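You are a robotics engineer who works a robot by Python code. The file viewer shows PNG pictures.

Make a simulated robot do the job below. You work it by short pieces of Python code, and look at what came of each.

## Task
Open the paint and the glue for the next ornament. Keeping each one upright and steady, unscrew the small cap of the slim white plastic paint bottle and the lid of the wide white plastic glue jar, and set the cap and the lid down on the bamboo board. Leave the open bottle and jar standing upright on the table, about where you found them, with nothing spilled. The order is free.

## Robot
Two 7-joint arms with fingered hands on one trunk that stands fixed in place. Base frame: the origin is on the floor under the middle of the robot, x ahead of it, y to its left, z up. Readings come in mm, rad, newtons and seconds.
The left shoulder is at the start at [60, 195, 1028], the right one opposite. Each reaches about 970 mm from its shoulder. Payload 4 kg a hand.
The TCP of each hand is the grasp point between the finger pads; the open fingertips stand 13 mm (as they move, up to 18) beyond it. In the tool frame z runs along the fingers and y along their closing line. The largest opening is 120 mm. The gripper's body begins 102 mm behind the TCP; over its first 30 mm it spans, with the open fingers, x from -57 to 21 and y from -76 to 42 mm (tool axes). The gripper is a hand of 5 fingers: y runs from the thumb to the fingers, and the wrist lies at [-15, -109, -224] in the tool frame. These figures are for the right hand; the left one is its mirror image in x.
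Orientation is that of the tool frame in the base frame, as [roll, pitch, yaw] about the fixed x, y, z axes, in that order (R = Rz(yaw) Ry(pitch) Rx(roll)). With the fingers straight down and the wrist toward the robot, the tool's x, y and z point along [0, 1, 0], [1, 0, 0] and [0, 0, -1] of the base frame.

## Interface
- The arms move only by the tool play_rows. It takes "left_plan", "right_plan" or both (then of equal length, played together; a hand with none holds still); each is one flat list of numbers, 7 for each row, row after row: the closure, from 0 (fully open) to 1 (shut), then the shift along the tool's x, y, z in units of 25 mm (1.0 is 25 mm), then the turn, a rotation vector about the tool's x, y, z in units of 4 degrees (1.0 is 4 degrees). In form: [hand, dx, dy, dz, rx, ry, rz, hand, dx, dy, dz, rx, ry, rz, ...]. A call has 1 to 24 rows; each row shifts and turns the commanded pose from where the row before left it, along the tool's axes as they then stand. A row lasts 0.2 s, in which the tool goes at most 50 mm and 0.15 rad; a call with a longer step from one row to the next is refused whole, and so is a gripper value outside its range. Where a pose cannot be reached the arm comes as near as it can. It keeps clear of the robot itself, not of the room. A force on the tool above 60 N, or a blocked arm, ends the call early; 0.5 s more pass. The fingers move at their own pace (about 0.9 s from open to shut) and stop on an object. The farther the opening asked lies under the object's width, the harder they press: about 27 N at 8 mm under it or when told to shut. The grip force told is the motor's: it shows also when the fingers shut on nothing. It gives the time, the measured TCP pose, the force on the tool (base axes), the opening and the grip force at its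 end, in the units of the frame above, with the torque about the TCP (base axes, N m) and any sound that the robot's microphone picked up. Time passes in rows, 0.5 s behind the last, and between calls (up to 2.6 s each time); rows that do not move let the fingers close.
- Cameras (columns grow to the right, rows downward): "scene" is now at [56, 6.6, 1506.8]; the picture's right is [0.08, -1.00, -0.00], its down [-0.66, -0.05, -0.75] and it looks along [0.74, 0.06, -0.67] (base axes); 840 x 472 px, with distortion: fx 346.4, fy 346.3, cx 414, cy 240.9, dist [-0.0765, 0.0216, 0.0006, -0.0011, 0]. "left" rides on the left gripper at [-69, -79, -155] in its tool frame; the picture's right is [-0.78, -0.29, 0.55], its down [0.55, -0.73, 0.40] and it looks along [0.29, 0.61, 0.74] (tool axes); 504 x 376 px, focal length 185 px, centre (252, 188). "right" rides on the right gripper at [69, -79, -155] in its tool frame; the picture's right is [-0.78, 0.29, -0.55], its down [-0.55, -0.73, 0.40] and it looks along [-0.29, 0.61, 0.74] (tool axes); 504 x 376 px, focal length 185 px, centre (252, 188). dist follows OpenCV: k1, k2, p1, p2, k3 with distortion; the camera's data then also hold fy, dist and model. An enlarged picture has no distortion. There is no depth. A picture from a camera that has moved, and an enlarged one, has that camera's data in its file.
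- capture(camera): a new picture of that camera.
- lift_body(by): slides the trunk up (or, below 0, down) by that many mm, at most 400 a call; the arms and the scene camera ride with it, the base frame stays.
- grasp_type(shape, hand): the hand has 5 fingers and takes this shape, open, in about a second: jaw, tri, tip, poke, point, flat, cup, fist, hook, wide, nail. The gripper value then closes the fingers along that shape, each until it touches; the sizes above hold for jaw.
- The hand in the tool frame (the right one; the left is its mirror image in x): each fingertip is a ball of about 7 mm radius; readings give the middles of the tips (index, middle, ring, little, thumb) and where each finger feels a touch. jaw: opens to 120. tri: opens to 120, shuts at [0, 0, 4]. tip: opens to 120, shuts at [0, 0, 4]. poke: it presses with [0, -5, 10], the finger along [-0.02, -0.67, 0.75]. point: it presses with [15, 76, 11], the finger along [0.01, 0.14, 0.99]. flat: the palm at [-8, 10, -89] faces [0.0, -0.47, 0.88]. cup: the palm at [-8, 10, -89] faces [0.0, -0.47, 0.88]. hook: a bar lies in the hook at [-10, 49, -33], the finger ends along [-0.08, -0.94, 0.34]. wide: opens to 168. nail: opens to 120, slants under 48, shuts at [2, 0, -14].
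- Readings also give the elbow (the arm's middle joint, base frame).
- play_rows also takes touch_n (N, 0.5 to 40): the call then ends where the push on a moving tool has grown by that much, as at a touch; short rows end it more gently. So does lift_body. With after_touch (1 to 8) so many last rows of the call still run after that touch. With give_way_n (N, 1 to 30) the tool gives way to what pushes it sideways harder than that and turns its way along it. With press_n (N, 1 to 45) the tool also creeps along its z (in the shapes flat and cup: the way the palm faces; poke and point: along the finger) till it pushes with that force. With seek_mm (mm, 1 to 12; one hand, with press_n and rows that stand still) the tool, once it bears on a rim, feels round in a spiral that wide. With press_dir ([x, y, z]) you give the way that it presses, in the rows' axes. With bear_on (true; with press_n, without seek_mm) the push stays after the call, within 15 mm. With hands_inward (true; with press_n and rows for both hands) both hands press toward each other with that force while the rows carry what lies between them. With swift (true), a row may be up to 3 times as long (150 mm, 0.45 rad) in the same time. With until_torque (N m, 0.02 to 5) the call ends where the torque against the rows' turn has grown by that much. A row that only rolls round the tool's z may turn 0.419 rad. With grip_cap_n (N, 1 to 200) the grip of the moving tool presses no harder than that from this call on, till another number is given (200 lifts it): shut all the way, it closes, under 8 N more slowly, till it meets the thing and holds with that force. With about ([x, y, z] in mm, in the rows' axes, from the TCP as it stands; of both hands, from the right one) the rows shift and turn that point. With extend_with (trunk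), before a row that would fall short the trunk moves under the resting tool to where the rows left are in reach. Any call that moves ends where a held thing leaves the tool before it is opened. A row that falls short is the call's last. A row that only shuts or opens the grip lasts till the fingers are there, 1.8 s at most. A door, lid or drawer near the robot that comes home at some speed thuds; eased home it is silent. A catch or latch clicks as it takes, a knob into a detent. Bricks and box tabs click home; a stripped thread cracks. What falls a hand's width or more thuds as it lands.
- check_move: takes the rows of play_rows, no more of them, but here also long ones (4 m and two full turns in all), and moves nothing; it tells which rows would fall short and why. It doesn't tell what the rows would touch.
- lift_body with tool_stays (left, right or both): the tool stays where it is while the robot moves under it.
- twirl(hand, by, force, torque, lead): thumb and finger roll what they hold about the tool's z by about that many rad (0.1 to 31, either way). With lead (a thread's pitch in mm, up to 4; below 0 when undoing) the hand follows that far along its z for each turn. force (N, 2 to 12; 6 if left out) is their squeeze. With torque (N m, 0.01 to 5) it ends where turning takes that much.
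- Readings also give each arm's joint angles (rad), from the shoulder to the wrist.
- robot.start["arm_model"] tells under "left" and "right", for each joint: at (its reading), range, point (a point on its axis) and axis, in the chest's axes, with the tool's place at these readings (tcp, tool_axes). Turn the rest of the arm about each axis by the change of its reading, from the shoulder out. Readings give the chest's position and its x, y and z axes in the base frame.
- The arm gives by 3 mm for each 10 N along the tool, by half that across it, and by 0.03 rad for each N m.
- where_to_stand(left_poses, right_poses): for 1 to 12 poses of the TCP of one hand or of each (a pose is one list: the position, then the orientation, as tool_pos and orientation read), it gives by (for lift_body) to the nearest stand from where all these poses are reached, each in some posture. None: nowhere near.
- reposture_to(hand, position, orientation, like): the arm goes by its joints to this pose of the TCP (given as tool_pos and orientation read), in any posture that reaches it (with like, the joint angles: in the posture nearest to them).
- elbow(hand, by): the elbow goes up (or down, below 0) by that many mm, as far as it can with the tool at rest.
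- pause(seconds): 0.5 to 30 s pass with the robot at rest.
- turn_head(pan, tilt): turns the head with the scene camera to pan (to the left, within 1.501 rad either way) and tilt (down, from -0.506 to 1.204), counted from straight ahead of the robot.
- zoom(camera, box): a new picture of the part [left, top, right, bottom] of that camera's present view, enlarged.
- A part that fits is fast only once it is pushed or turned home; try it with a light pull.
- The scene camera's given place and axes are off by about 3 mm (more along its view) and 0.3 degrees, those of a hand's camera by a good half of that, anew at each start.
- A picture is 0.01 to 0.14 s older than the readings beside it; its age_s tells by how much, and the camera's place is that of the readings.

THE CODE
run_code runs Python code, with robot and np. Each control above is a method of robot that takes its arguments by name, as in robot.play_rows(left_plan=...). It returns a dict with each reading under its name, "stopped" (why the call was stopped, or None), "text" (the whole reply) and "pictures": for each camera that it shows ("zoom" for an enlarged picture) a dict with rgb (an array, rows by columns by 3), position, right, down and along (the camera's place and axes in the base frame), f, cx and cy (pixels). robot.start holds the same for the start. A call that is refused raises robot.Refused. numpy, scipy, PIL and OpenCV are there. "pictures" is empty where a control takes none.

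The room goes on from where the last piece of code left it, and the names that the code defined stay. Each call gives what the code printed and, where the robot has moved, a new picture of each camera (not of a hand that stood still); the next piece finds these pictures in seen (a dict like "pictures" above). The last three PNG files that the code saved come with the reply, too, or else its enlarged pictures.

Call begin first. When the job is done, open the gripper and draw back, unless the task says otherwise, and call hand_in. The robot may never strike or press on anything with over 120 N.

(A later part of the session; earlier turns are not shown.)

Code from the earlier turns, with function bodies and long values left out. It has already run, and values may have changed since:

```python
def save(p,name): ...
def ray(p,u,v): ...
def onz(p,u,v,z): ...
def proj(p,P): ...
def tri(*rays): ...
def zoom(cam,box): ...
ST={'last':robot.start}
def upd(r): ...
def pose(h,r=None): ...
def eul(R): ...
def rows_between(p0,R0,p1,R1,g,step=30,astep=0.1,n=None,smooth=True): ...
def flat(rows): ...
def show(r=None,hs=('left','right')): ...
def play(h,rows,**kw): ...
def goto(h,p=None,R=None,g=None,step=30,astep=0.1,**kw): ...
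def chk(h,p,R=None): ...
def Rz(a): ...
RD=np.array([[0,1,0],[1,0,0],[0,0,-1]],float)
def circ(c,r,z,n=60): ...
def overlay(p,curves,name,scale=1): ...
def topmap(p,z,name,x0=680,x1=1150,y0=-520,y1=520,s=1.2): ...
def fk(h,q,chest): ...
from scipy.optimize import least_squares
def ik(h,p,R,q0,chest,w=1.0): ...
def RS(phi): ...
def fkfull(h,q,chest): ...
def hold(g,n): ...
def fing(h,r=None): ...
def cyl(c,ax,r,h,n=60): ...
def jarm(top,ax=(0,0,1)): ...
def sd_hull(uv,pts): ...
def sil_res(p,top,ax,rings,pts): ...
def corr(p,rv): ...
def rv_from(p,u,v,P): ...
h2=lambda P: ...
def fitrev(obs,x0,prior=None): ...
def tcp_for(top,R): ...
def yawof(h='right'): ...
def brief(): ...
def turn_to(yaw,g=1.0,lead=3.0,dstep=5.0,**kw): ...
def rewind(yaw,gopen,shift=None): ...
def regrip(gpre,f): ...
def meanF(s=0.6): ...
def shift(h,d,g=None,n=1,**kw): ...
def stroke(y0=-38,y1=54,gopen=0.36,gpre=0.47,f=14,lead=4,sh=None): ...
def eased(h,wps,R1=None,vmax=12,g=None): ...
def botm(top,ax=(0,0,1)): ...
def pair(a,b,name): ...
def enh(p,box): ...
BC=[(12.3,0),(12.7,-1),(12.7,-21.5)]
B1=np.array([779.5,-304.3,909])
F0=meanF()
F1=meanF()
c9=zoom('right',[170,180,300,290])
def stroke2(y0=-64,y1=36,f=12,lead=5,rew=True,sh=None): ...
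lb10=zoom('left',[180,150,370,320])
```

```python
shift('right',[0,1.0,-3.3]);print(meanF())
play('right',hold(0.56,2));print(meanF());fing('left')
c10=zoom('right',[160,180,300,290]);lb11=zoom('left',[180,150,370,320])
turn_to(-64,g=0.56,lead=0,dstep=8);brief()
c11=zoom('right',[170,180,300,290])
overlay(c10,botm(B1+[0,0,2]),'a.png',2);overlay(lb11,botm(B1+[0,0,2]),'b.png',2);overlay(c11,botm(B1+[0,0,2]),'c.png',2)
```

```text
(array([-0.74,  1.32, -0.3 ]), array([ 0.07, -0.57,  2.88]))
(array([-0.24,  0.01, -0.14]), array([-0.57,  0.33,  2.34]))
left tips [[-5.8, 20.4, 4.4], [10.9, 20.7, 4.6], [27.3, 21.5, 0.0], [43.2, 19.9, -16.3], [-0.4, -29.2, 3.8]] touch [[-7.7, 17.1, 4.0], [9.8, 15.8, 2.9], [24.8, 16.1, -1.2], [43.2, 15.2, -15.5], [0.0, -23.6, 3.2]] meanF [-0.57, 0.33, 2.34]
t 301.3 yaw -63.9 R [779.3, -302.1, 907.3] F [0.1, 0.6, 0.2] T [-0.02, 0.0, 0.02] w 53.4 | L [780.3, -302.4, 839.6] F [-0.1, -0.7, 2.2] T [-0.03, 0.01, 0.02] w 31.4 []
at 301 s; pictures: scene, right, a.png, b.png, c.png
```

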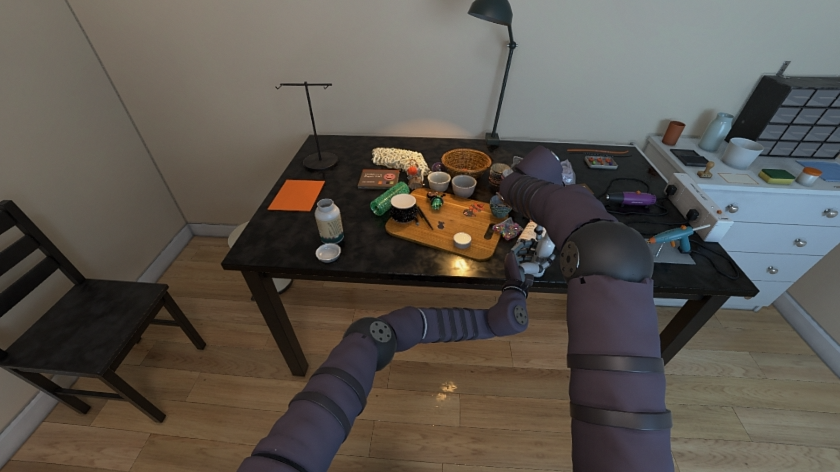

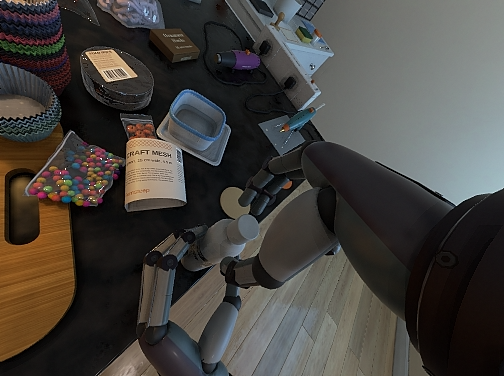

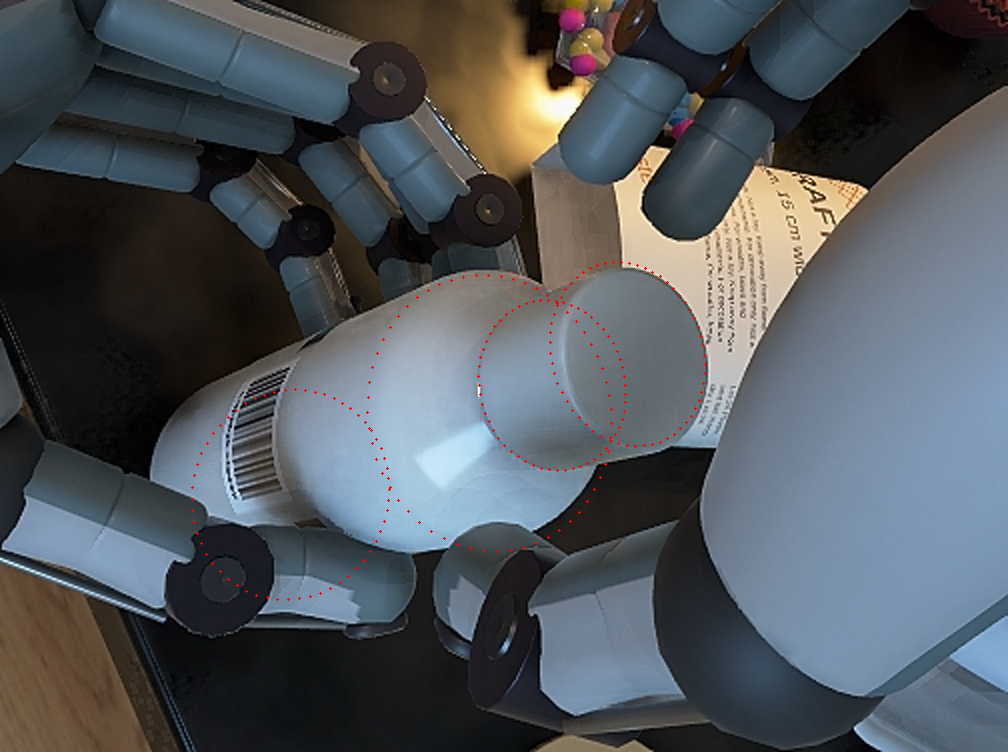

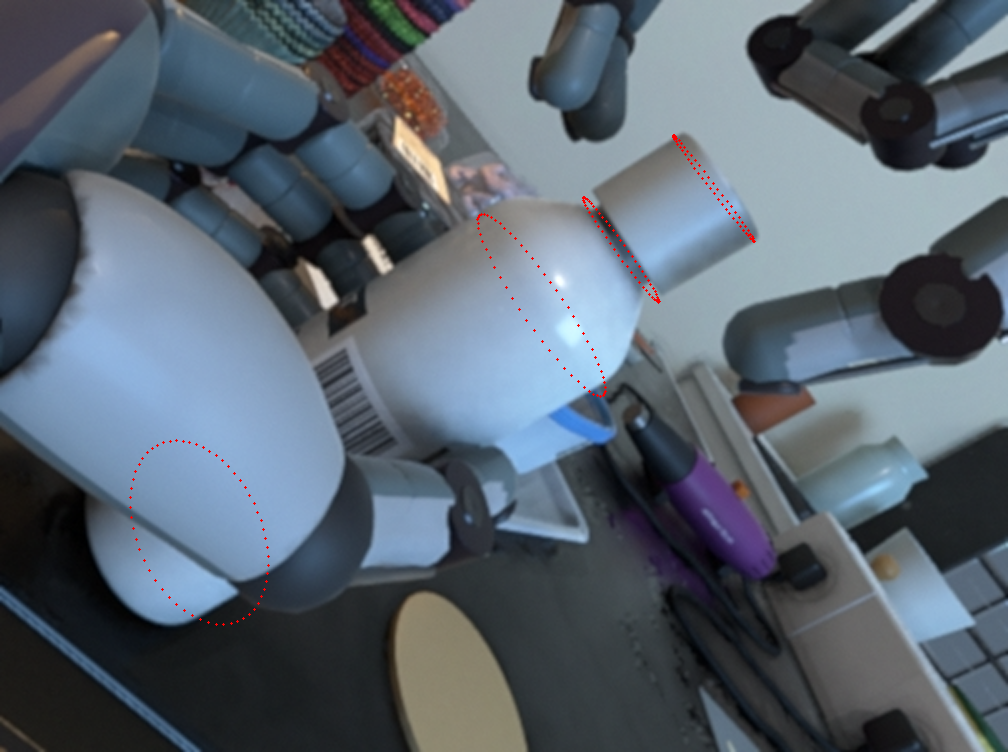

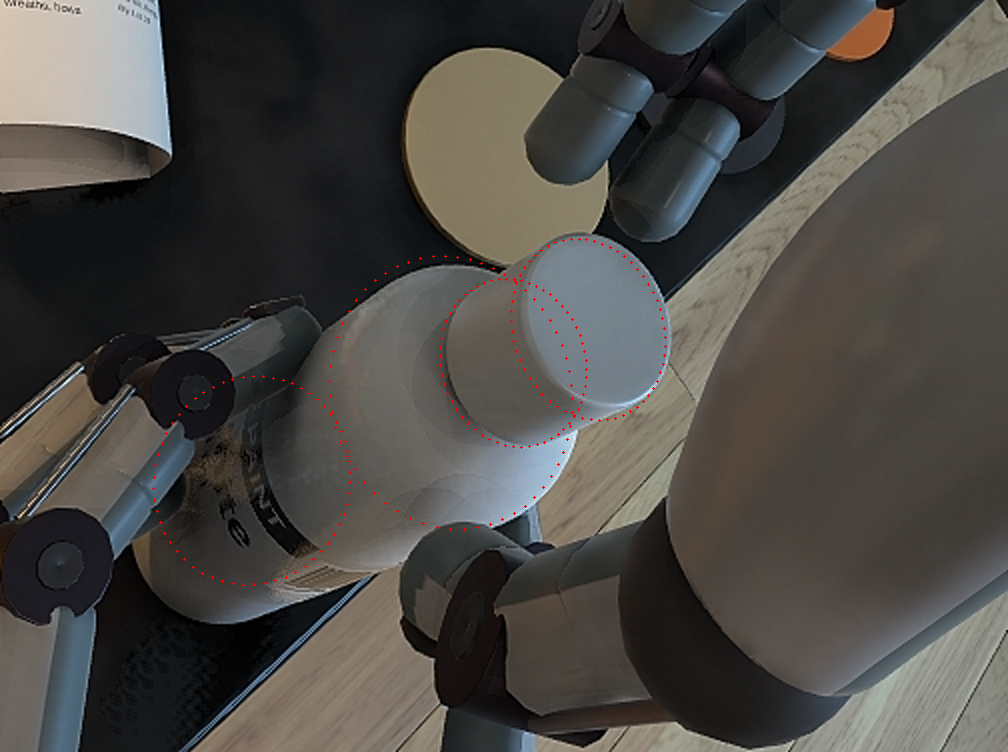

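```python
BB2=[(22.3,-44),(22.3,-145),(19,-150)]
obs=[(lb11,BC,h2([(684,133),(755,232),(597,190),(661,289),(640,161),(710,260),(722,182)])),
     (lb11,BB2,h2([(460,222),(420,250),(380,276),(590,394),(540,421),(505,440),(240,595),(87,505),(95,565),(130,610),(180,625)])),
     (c11,BC,h2([(582,233),(670,330),(648,392),(512,262),(445,350),(470,415),(530,445),(640,255)])),
     (c11,BB2,h2([(330,335),(380,285),(545,505),(380,570),(290,605),(225,623),(160,598),(134,550)])),
     (c10,BC,h2([(630,268),(707,370),(680,435),(560,292),(480,385),(505,445),(560,468),(680,295)])),
     (c10,BB2,h2([(380,305),(280,350),(200,392),(152,460),(420,550)]))]
xb,res=fitrev(obs,np.r_[B1,0,0]);print(xb[:3],np.degrees(xb[3:]),res)
axB=np.array([xb[3],xb[4],1]);axB/=np.linalg.norm(axB);foot=xb[:3]-150*axB;print('foot',foot)
p,R=pose('left');mid=xb[:3]-(xb[2]-p[2])*axB;print('mid',mid,'in tool',R.T@(mid-p))
```

```text
[ 780.08 -305.42  911.82] [ 2.3  -3.75] [ 0.87  0.24 -0.24 -1.07  0.11 -1.59 -0.22 -0.03 -0.44 -0.49 -0.48 -0.87
 -1.1  -0.73  0.62  1.25  1.05  0.21  0.49  0.68  0.37  0.58  0.2   0.01
  0.11  1.31 -1.25  0.24  1.27 -1.12 -1.18 -1.14 -0.24  0.19  0.13  0.05
  0.15 -0.36  0.76  0.79  0.29  0.08 -0.44 -0.28 -0.6   0.38 -0.54]
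foot [ 774.08 -295.63  762.26]
mid [ 777.19 -300.71  839.81] in tool [-0.37 -1.54 -3.17]
at 301 s; pictures: none, as the robot has not moved
```

```python
shift('right',[0,0,35],n=4,g=0.5)
r=play('left',hold(1.0,3),grip_cap_n=3);fing('left')
r=shift('left',[-3.1,5.1,0],n=6);r=upd(robot.pause(seconds=0.6));fing('left')
B2=np.array([774,-295.8,911.5])
lb12=zoom('left',[180,150,370,320]);c12=zoom('right',[150,190,280,300])
overlay(c12,botm(B2),'a.png',2);overlay(lb12,botm(B2),'b.png',2)
```

```text
left tips [[-5.4, 21.7, 4.4], [10.9, 20.7, 4.6], [26.9, 22.0, 0.3], [43.2, 20.9, -16.0], [0.5, -30.3, 4.1]] touch [[-5.8, 17.4, 3.2], [9.9, 16.1, 3.4], [26.7, 15.7, -1.7], None, [-0.5, -24.4, 2.8]] meanF [-0.46, 0.17, 1.88]
left tips [[-5.4, 21.7, 4.4], [10.9, 20.7, 4.6], [26.6, 21.2, -0.4], [43.2, 20.9, -16.0], [-1.3, -30.1, 3.7]] touch [[-6.5, 17.1, 2.8], [10.2, 15.2, 3.2], [26.6, 16.5, -1.1], None, [0.0, -24.1, 3.2]] meanF [-0.38, -0.4, 1.11]
at 306 s; pictures: scene, right, left, a.png, b.png
```

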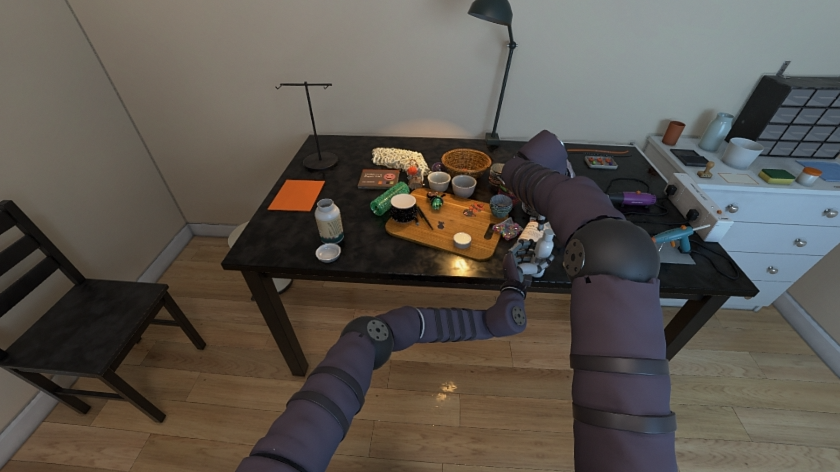

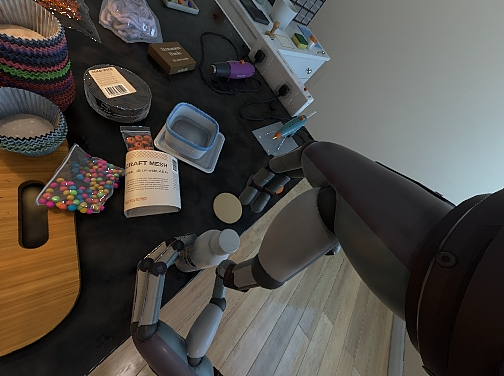

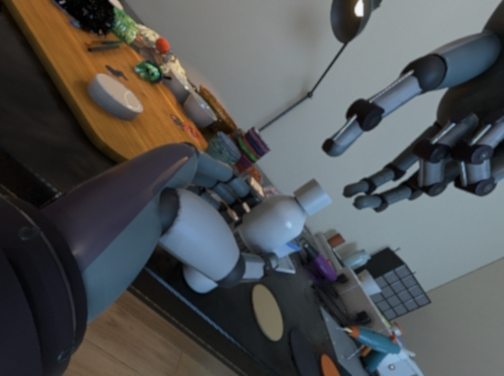

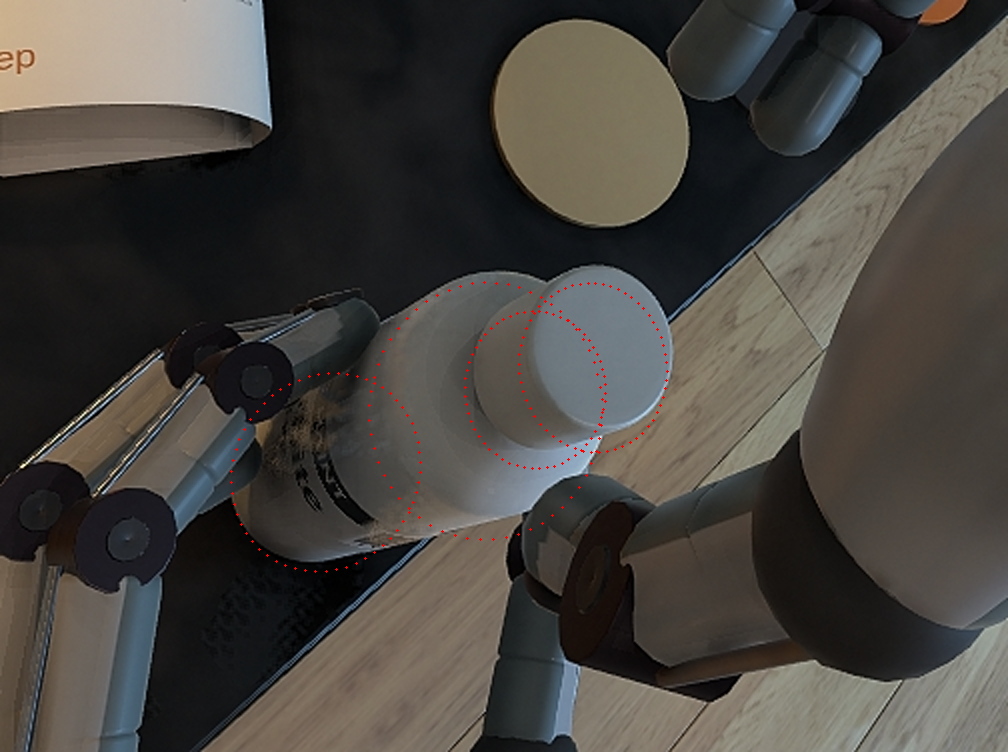

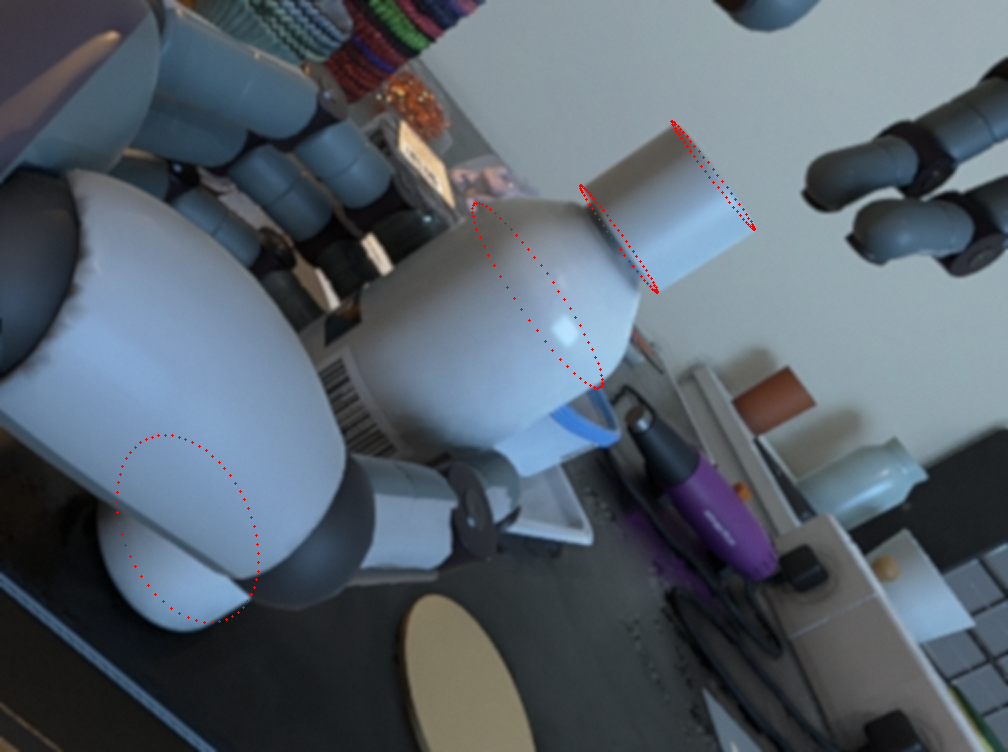

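```python
r=play('left',hold(1.0,2),grip_cap_n=1.5)
r=play('left',hold(0.55,4));r=upd(robot.pause(seconds=1.0));show(hs=['left']);fing('left')
lb13=zoom('left',[180,150,370,320]);c13=zoom('right',[150,190,280,300])
overlay(c13,botm(B2),'a.png',2);overlay(lb13,botm(B2),'b.png',2)
```

```text
t 309.1 stopped None
left pos [780.5, -297.6, 839.7] rpy [1.205, 1.508, 0.251] F [-0.4, 0.3, 0.3] T [-0.01, 0.01, 0.0] w 54.6 gf 0.1
   q [-0.061, 1.773, 0.691, 0.953, 2.784, 0.935, -2.449] elbow [397.6, 116.1, 939.4]
left tips [[-5.3, 34.0, 5.1], [11.6, 34.1, 4.6], [26.7, 35.2, 0.2], [43.3, 37.7, -15.3], [1.3, -35.6, 4.8]] touch None meanF [-0.06, -0.1, 0.0]
at 309 s; pictures: scene, left, a.png, b.png
```

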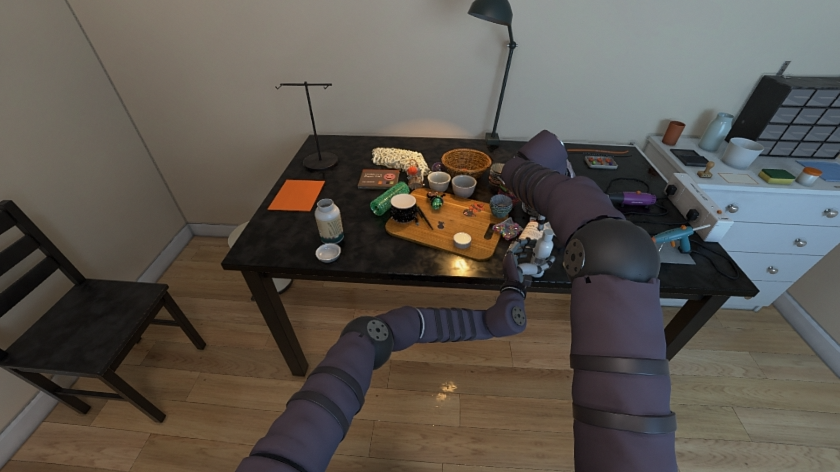

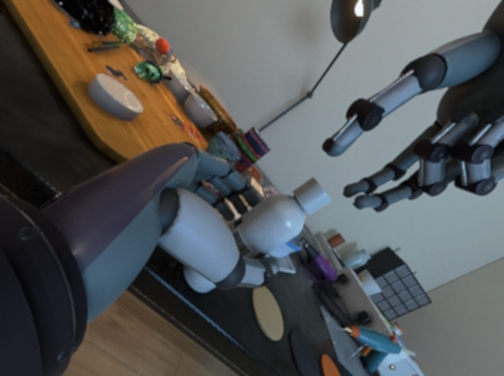

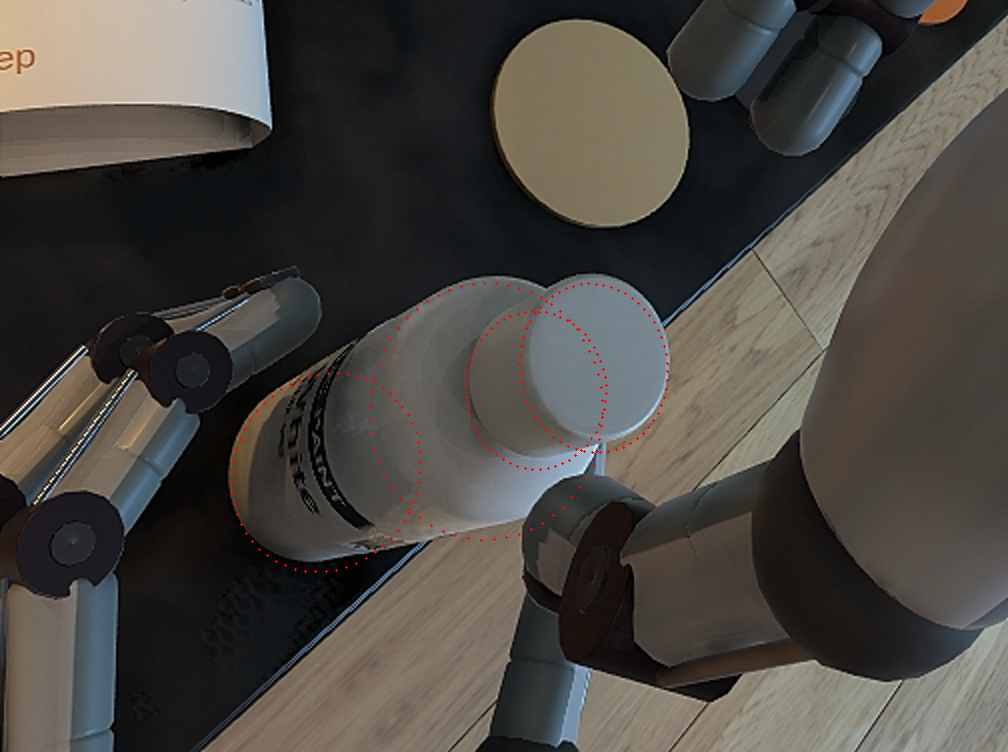

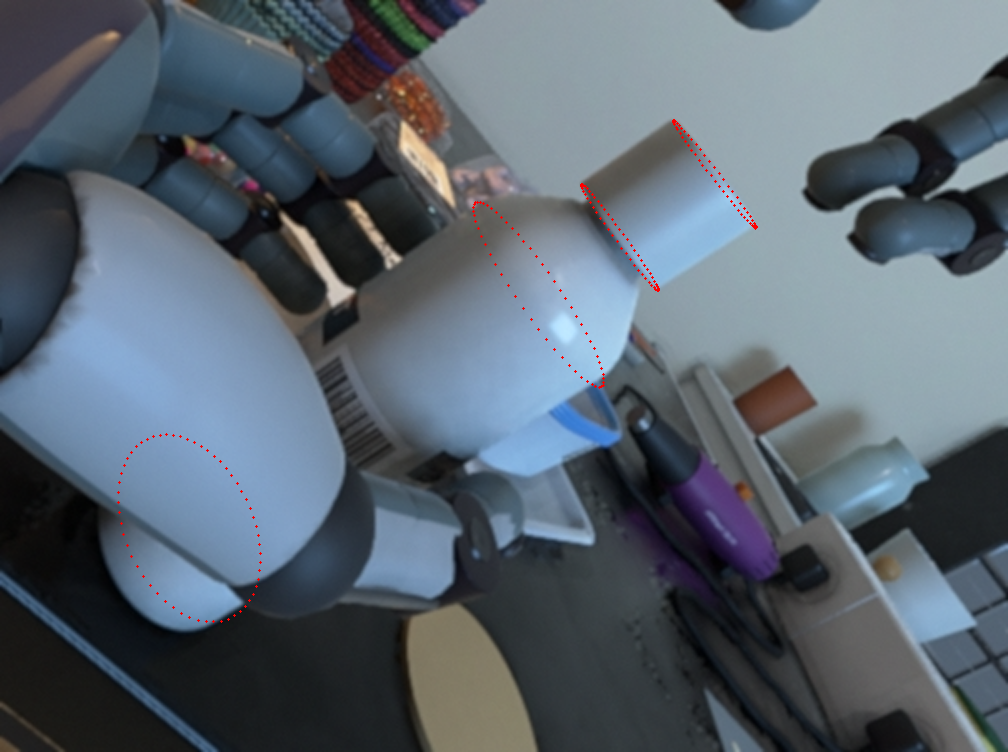

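```python
B2=np.array([774.8,-296.5,911.5])
shift('left',[-3.0,-1.5,0.8],n=2)
r=play('left',hold(1.0,4),grip_cap_n=4);fing('left')
r=play('left',hold(1.0,2),grip_cap_n=10)
r=play('left',hold(1.0,3),grip_cap_n=20);fing('left')
r=goto('right',[B2[0],B2[1],928],Rz(-64)@RD,g=0.56,step=8)
r=goto('right',[B2[0],B2[1],906.5],Rz(-64)@RD,g=0.56,step=5,touch_n=3);brief()
regrip(0.68,10);brief();fing('right')
def turn_centered(y1,seg=25,lead=4):
    while yawof()<y1-3:
        y=min(y1,yawof()+seg);d=y-yawof();n=int(np.ceil(d/5))
        r=play('right',[[1,0,0,-(lead*d/360/n)/25,0,0,-d/n/4]]*n+hold(1.0,3))
        F=np.array(r['right_mean force']);print('yaw %.0f'%yawof(),'F',F,'FL',r['left_mean force'],'Tz',r['right_wrist_torque'][2],'pos',r['right_tool_pos'])
        if r['stopped']: break
        if np.linalg.norm(F)>0.9: shift('right',np.clip(F*0.5,-1.5,1.5))
turn_centered(36)
F0=meanF();z0=pose('right')[0][2]
r=play('right',[[1,0,0,-0.7/25,0,0,0]]*4);F1=meanF();print(F0,F1,'rise',pose('right')[0][2]-z0)
lb14=zoom('left',[180,150,370,320]);overlay(lb14,botm(B2),'b.png',2)
```

```text
left tips [[-5.6, 22.3, 5.3], [11.2, 21.5, 4.4], [27.6, 21.3, 1.5], [42.1, 20.1, -15.0], [0.4, -30.2, 4.5]] touch [[-6.3, 17.0, 3.3], [10.0, 16.5, 1.5], [27.2, 15.8, -0.9], None, [0.8, -24.5, 2.2]] meanF [0.15, 0.33, -0.07]
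left tips [[-5.7, 21.5, 6.2], [11.2, 20.5, 5.1], [26.7, 21.2, 0.3], [41.9, 18.2, -15.1], [0.3, -27.9, 3.7]] touch [[-5.9, 17.2, 4.8], [11.2, 15.6, 2.9], [26.8, 15.5, -0.9], [41.6, 13.3, -13.3], [-0.8, -23.1, 2.7]] meanF [0.26, 0.11, 0.2]
t 315.2 yaw -64.3 R [775.0, -297.0, 905.8] F [0.1, -0.3, -0.3] T [0.01, -0.02, 0.02] w 51.8 | L [777.4, -300.6, 840.3] F [0.1, -0.1, -0.2] T [0.04, -0.04, 0.02] w 30.0 []
t 319.0 yaw -64.3 R [775.1, -296.9, 905.9] F [0.2, 0.6, 0.5] T [0.0, -0.04, 0.0] w 17.7 | L [777.4, -300.7, 840.5] F [-1.0, -1.2, 0.4] T [0.04, -0.04, 0.05] w 30.4 []
right tips [[9.1, 10.6, 5.1], [-9.3, 15.0, 3.3], [-24.6, -6.9, -77.8], [-38.3, -9.3, -83.0], [-0.4, -20.2, 3.6]] touch [[4.6, 6.8, 5.3], [-8.5, 10.2, 4.6], None, None, [-1.5, -14.6, 3.5]] meanF [0.28, 0.19, 0.05]
yaw -39 F [-0.13  2.33 -0.01] FL [0.42, -2.86, 1.52] Tz -0.05 pos [774.8, -297.8, 906.3]
yaw -14 F [-1.5   2.63  0.23] FL [1.44, -2.67, 0.79] Tz -0.02 pos [775.4, -296.2, 905.4]
yaw 11 F [-1.45  1.81 -0.76] FL [1.67, -1.73, 0.7] Tz -0.02 pos [774.1, -294.5, 907.2]
yaw 36 F [-2.12  1.24 -0.27] FL [2.01, -1.64, 0.51] Tz -0.01 pos [774.6, -296.5, 907.3]
(array([-1.05,  1.34,  0.44]), array([ 1.01, -1.54,  0.56])) (array([-0.66,  0.47, -3.61]), array([ 0.59, -0.05,  2.37])) rise 1.7999999999999545
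at 331 s; pictures: scene, right, left, b.png
```

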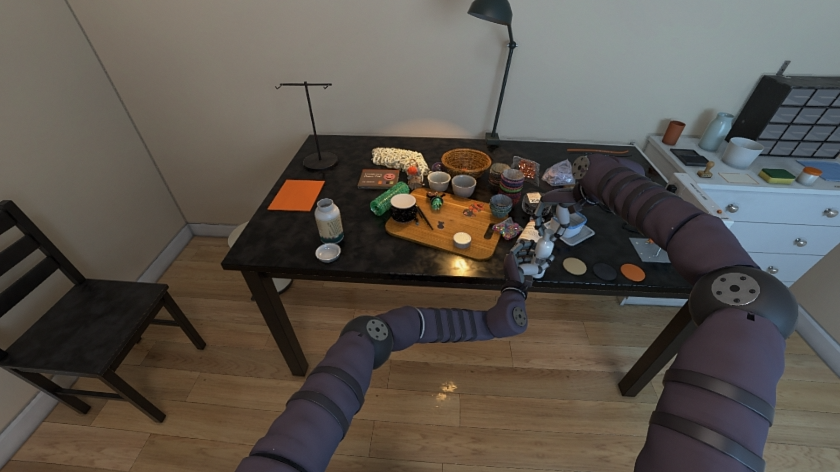

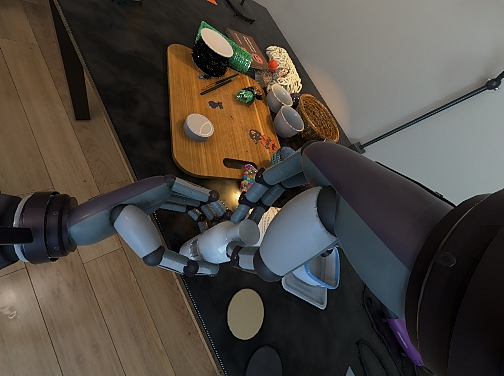

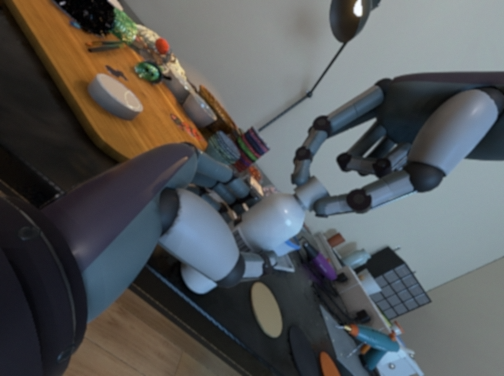

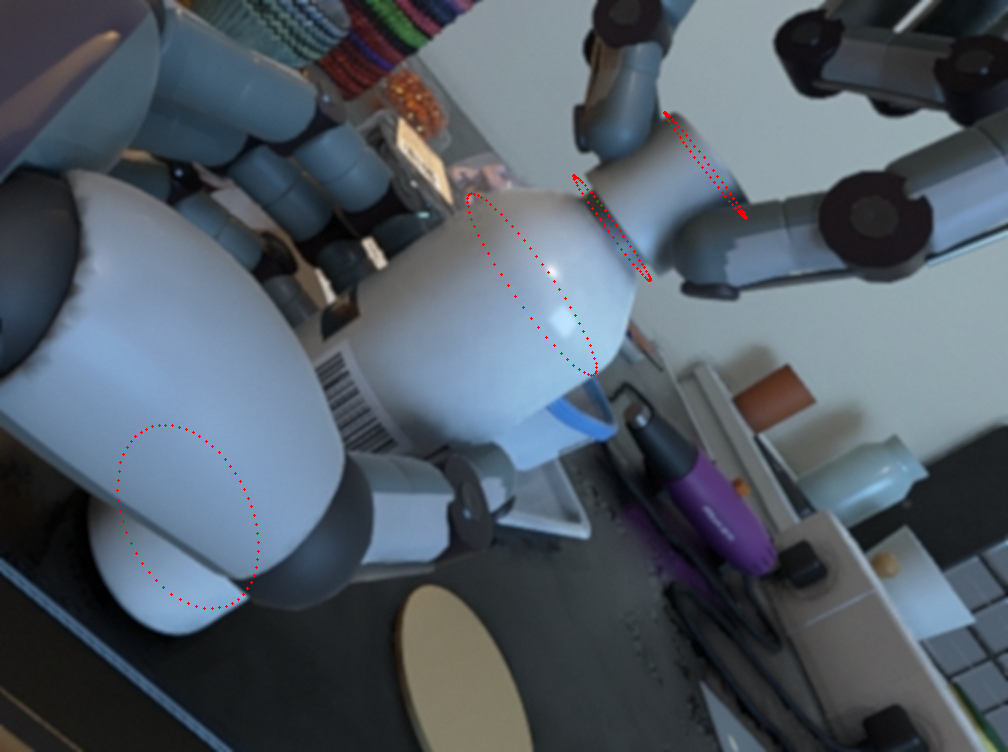

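```python
shift('right',[0,0,-2.8])
rewind(-50,0.56);brief()
c14=zoom('right',[170,180,300,290]);lb15=zoom('left',[180,150,370,320])
overlay(c14,botm(B2),'a.png',2);overlay(lb15,botm(B2),'b.png',2)
regrip(0.68,10);brief();fing('right')
```

```text
t 335.9 yaw -50.1 R [773.1, -294.5, 907.1] F [-0.1, 0.1, 0.0] T [-0.01, 0.05, 0.01] w 54.2 | L [777.5, -299.2, 840.2] F [-1.0, -0.6, 0.2] T [-0.01, -0.02, -0.01] w 29.7 []
t 339.6 yaw -49.8 R [773.2, -294.5, 907.1] F [0.6, 0.0, 0.4] T [0.0, -0.02, 0.02] w 19.1 | L [777.5, -299.1, 840.2] F [-0.9, 0.4, 1.7] T [0.06, -0.04, -0.05] w 29.8 []
right tips [[9.0, 15.2, 5.0], [-9.2, 19.4, 5.2], [-24.2, -6.6, -78.6], [-38.4, -6.6, -84.2], [0.4, -16.6, 4.1]] touch [[4.9, 11.4, 5.0], [-7.3, 13.6, 5.0], None, None, [-0.1, -11.1, 3.6]] meanF [0.23, -0.15, 0.12]
at 340 s; pictures: scene, right, a.png, b.png
```

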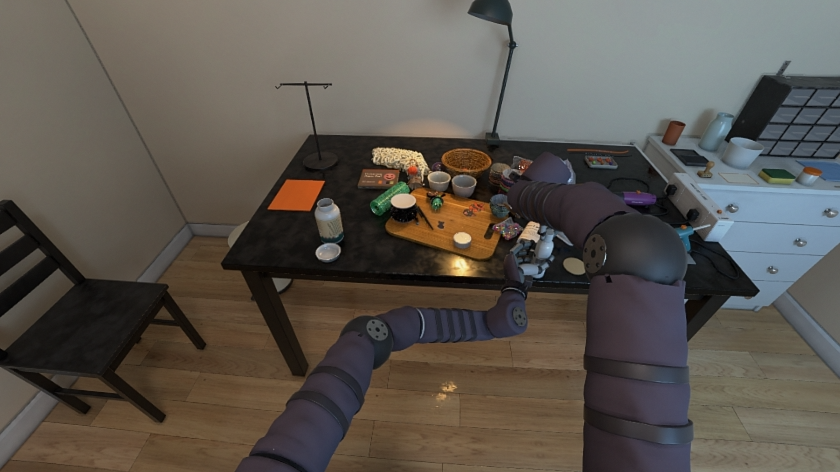

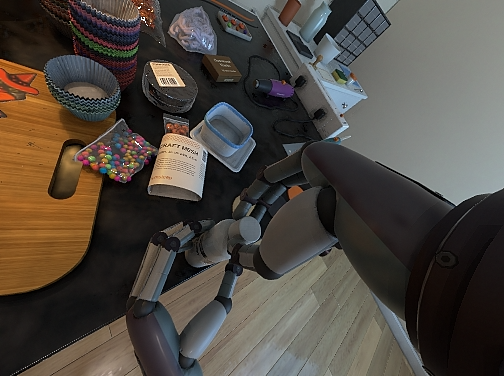

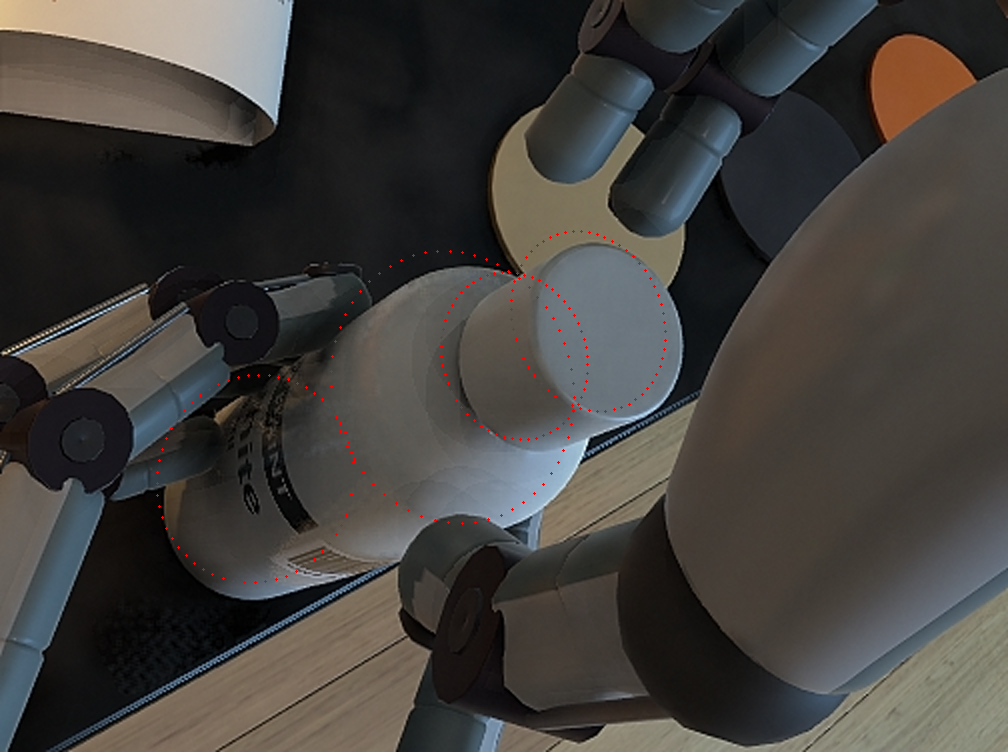

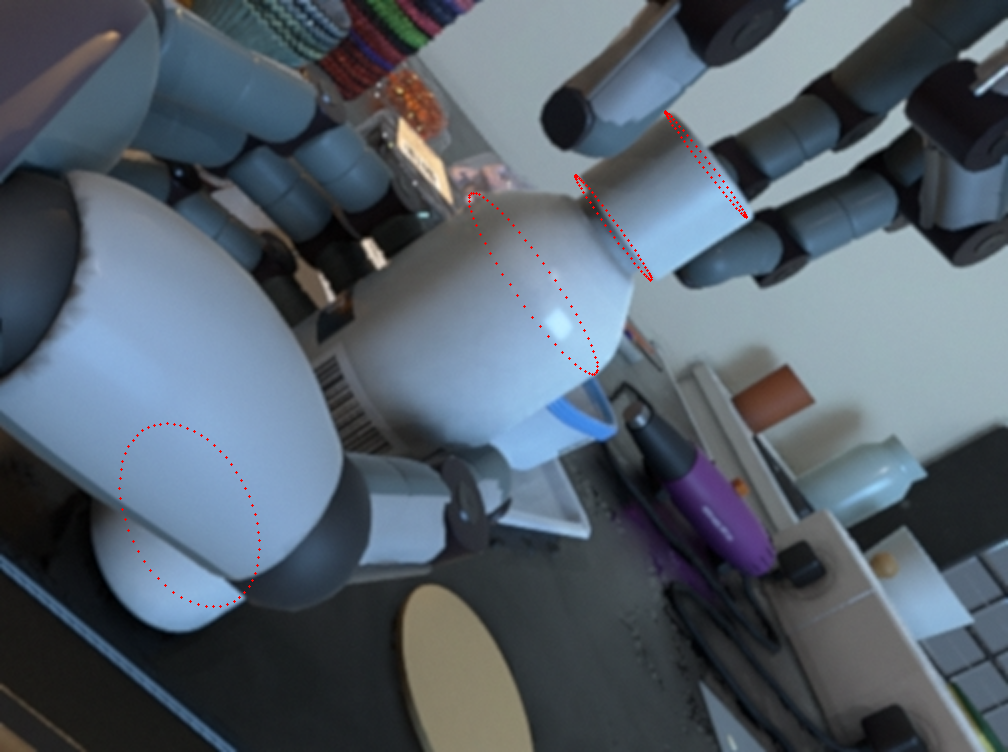

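```python
def capcentre():
    t=np.array(ST['last']['right_fingertips'])[[0,1,4],:2]
    s=least_squares(lambda c:np.linalg.norm(t-c,axis=1)-18.7,[0,0]);return s.x
def turn_about(y1,seg=27,lead=4):
    while yawof()<y1-3:
        c=capcentre();y=min(y1,yawof()+seg);d=y-yawof();n=int(np.ceil(d/5))
        r=play('right',[[1,0,0,-(lead*d/360/n)/25,0,0,-d/n/4]]*n+hold(1.0,3),about=[float(c[0]),float(c[1]),0.0])
        F=np.array(r['right_mean force']);print('c',c,'yaw %.0f'%yawof(),'F',F,'FL',r['left_mean force'],'Tz',r['right_wrist_torque'][2],'pos',r['right_tool_pos'])
        if r['stopped']: break
        if np.linalg.norm(F)>0.9: shift('right',np.clip(F*0.5,-1.5,1.5))
turn_about(31)
F0=meanF();z0=pose('right')[0][2]
r=play('right',[[1,0,0,-0.7/25,0,0,0]]*4);F1=meanF();print(F0,F1,'rise',pose('right')[0][2]-z0)
lb16=zoom('left',[180,150,370,320]);overlay(lb16,botm(B2),'b.png',2)
```

```text
c [-3.79  1.56] yaw -23 F [ 0.49  1.21 -0.1 ] FL [-0.07, -0.84, 1.01] Tz -0.02 pos [771.7, -293.9, 907.2]
c [-4.25  0.32] yaw 4 F [ 0.21  0.36 -0.28] FL [-0.26, 0.09, 0.69] Tz 0.01 pos [769.6, -292.7, 909.4]
c [-6.    1.19] yaw 31 F [0.37 0.58 0.  ] FL [-0.55, -0.32, 1.43] Tz -0.03 pos [766.7, -295.5, 909.4]
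(array([ 0.62,  0.58, -0.21]), array([-1.08, -0.43,  0.93])) (array([ 0.45,  0.3 , -0.08]), array([-0.51, -0.47,  0.88])) rise 2.800000000000068
at 348 s; pictures: scene, right, b.png
```

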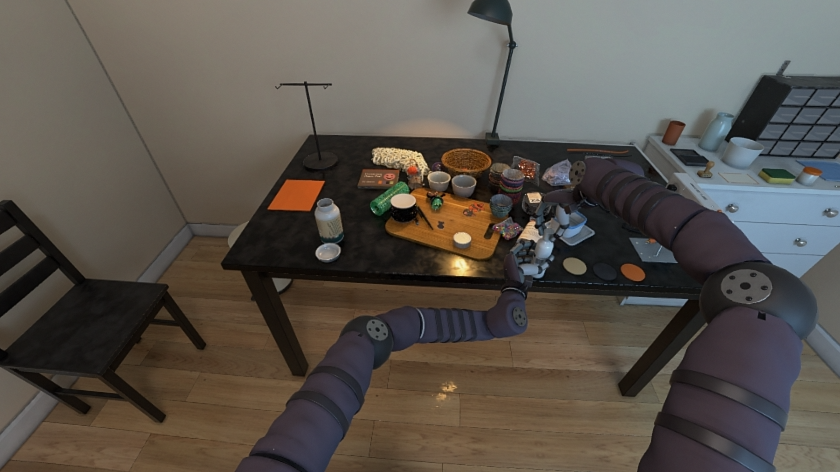

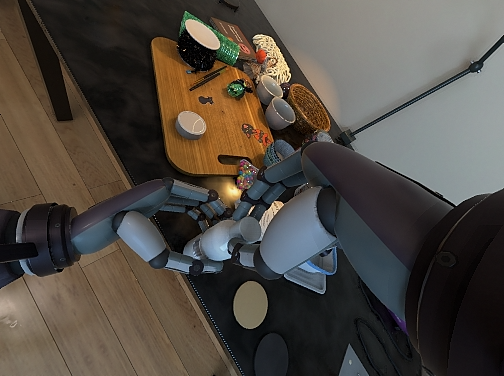

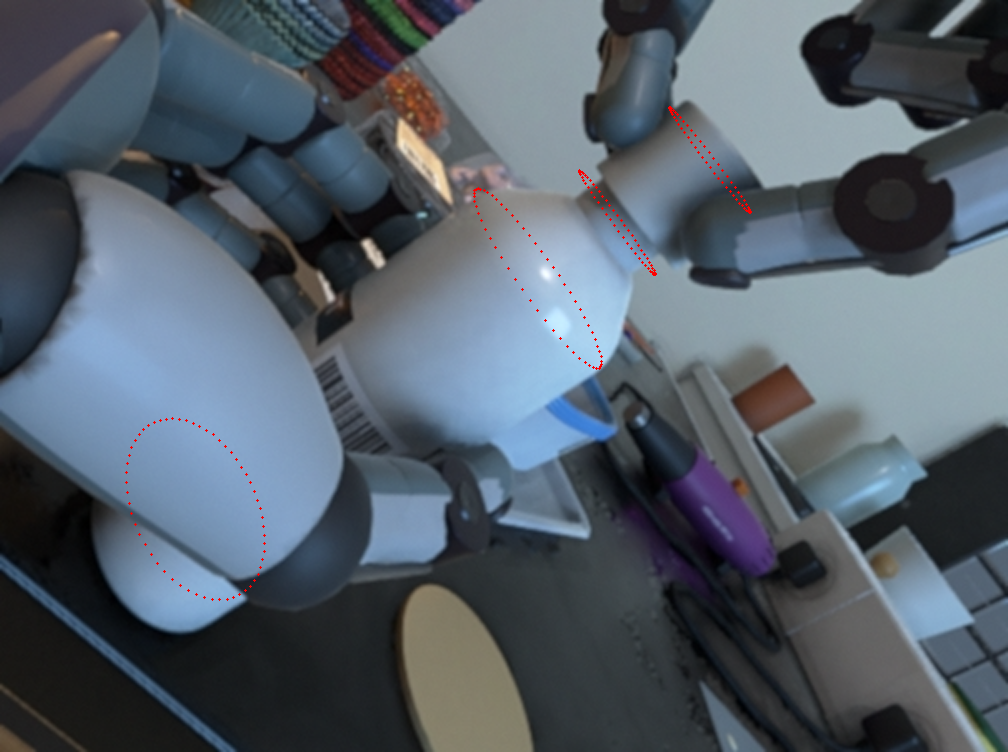

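```python
fing('right')
r=play('right',hold(1.0,4),grip_cap_n=5);fing('right');print(capcentre());brief()
c15=zoom('right',[200,195,290,275])
```

```text
right tips [[8.1, 13.6, 3.8], [-9.3, 19.0, 4.5], [-24.0, -5.4, -77.6], [-38.4, -6.6, -84.2], [-0.5, -16.1, 3.6]] touch [[4.9, 10.9, 3.9], [-8.9, 14.9, 4.6], None, None, [-1.2, -10.6, 4.0]] meanF [0.45, 0.3, -0.08]
right tips [[8.6, 13.0, 4.0], [-9.3, 19.0, 4.5], [-24.2, -5.9, -77.2], [-37.6, -6.5, -83.1], [-0.3, -16.9, 4.3]] touch [[4.4, 10.7, 4.5], [-8.3, 12.8, 5.3], None, None, [-0.8, -10.9, 3.9]] meanF [0.16, 0.24, -0.21]
[-5.63  0.84]
t 349.7 yaw 30.8 R [765.9, -294.9, 912.1] F [0.7, 1.5, 0.0] T [0.0, 0.01, 0.01] w 19.8 | L [776.0, -299.4, 840.0] F [-1.5, -0.7, 1.2] T [0.0, -0.03, -0.02] w 29.7 []
at 350 s; pictures: scene, 383_zoom.png
```

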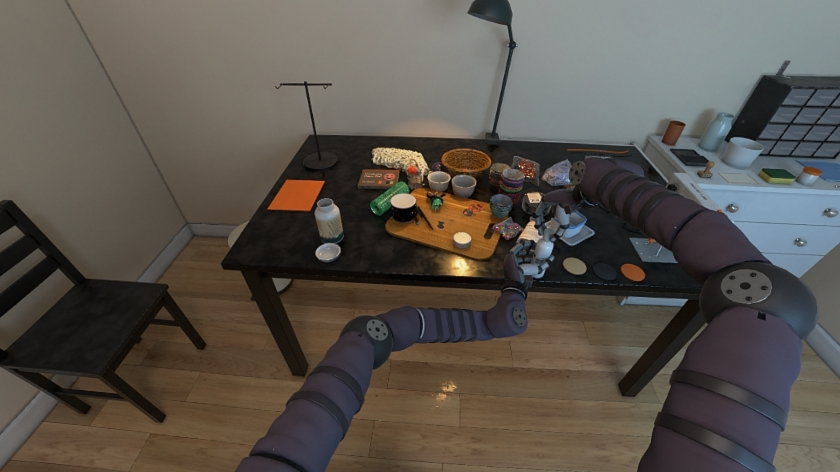

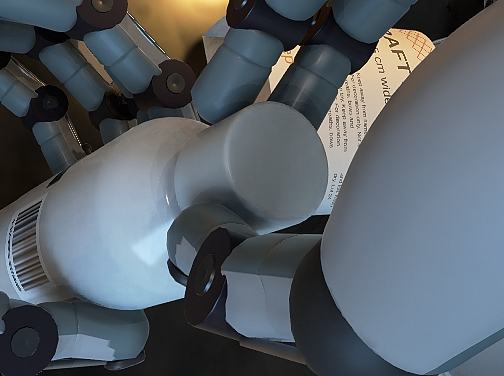

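```python
r=play('right',hold(1.0,2),grip_cap_n=7)
r=shift('right',[0,0,20],n=12,touch_n=2.5);brief();fing('right')
if not r['stopped']:
    r=shift('right',[0,0,22],n=5);brief();fing('right')
lb17=zoom('left',[220,110,400,270]);c16=zoom('right',[170,185,290,290])
```

```text
t 353.2 yaw 30.9 R [766.7, -294.2, 932.8] F [0.4, -0.8, 0.1] T [-0.02, -0.02, 0.01] w 19.5 | L [776.3, -299.3, 840.0] F [0.7, 0.0, 1.7] T [0.05, -0.09, -0.01] w 30.1 []
right tips [[8.9, 14.4, 3.9], [-9.3, 19.0, 4.5], [-24.7, -5.7, -77.4], [-37.6, -8.1, -84.2], [1.4, -16.3, 3.4]] touch [[4.5, 10.4, 3.8], [-8.2, 13.7, 3.7], None, None, [-0.5, -10.6, 4.0]] meanF None
t 354.8 yaw 30.8 R [766.7, -293.9, 955.4] F [-0.2, 0.4, -0.3] T [-0.03, -0.01, 0.0] w 19.5 | L [776.2, -299.4, 839.9] F [-0.1, 0.1, 0.6] T [0.03, -0.02, 0.0] w 29.9 []
right tips [[8.9, 14.4, 3.9], [-9.3, 19.0, 4.5], [-24.7, -5.7, -77.4], [-37.6, -8.1, -84.2], [1.4, -16.3, 3.4]] touch [[5.0, 9.7, 4.0], [-7.8, 13.4, 4.1], None, None, [0.1, -10.6, 3.7]] meanF None
at 355 s; pictures: scene, right, 388_zoom.png, 389_zoom.png
```

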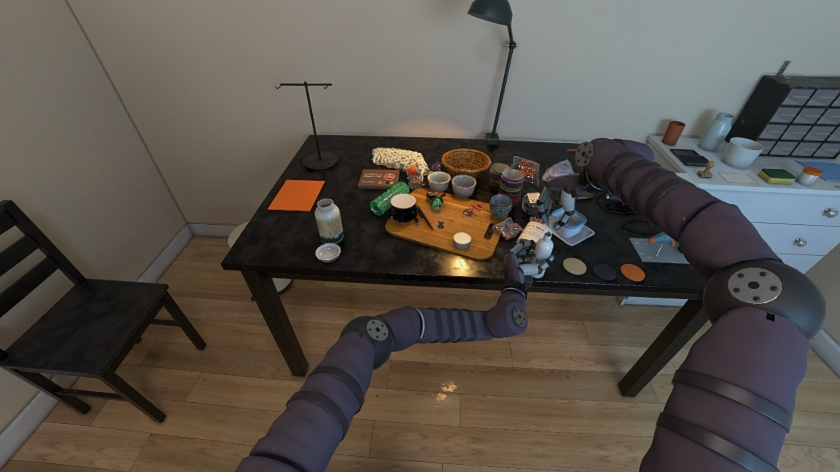

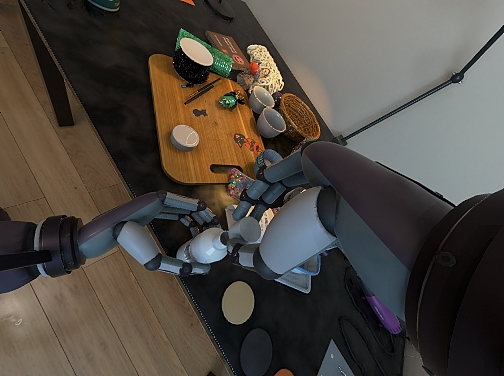

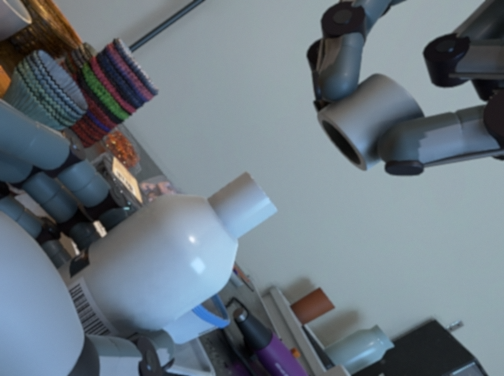

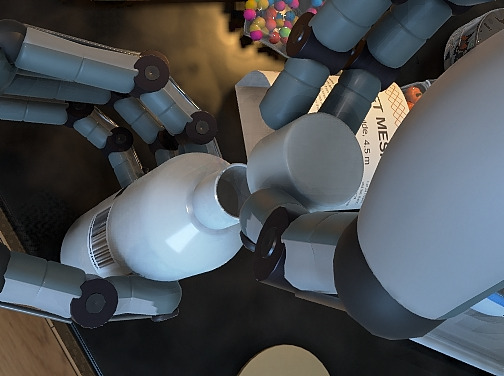

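```python
r=goto('right',[800,-290,1000],Rz(-5)@RD,step=12,astep=0.08);brief();fing('right')
r=play('left',hold(1.0,2),grip_cap_n=9)
r=play('left',hold(1.0,3),grip_cap_n=3);fing('left')
r=play('left',hold(1.0,3),grip_cap_n=1.5);fing('left')
lb18=zoom('left',[180,150,370,320]);c17=zoom('right',[130,210,250,320])
B3=np.array([771.5,-297.5,908])
overlay(c17,botm(B3)[2:],'a.png',2);overlay(lb18,botm(B3)[2:],'b.png',2)
```

```text
t 357.1 yaw -4.6 R [799.3, -289.8, 1000.8] F [-0.2, -0.3, -0.4] T [-0.01, 0.02, 0.01] w 19.5 | L [776.2, -299.3, 839.9] F [-0.5, -0.9, 0.7] T [0.01, -0.01, 0.0] w 29.7 []
right tips [[8.9, 14.4, 3.9], [-9.3, 19.0, 4.5], [-24.7, -5.7, -77.4], [-37.6, -8.1, -84.2], [1.4, -16.3, 3.4]] touch [[4.8, 10.2, 4.4], [-7.8, 13.5, 4.1], None, None, [0.4, -10.7, 3.4]] meanF None
left tips [[-5.6, 20.8, 5.1], [11.3, 20.5, 5.3], [27.4, 21.2, 1.4], [42.0, 19.5, -15.3], [0.3, -29.0, 3.4]] touch [[-6.6, 15.8, 3.2], [9.8, 14.1, 3.1], [27.4, 15.4, -1.7], [41.6, 13.8, -13.6], [0.7, -24.2, 4.0]] meanF [0.0, -0.04, 0.32]
left tips [[-5.6, 20.8, 5.1], [11.3, 20.5, 5.3], [27.8, 20.2, 1.2], [42.0, 19.5, -15.3], [-0.5, -30.1, 4.6]] touch [[-7.1, 16.1, 4.2], [10.1, 14.9, 2.2], [28.1, 14.9, -1.4], [42.0, 13.2, -14.0], [0.7, -24.6, 2.8]] meanF [-0.07, 0.29, 0.32]
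at 360 s; pictures: scene, right, a.png, b.png
```

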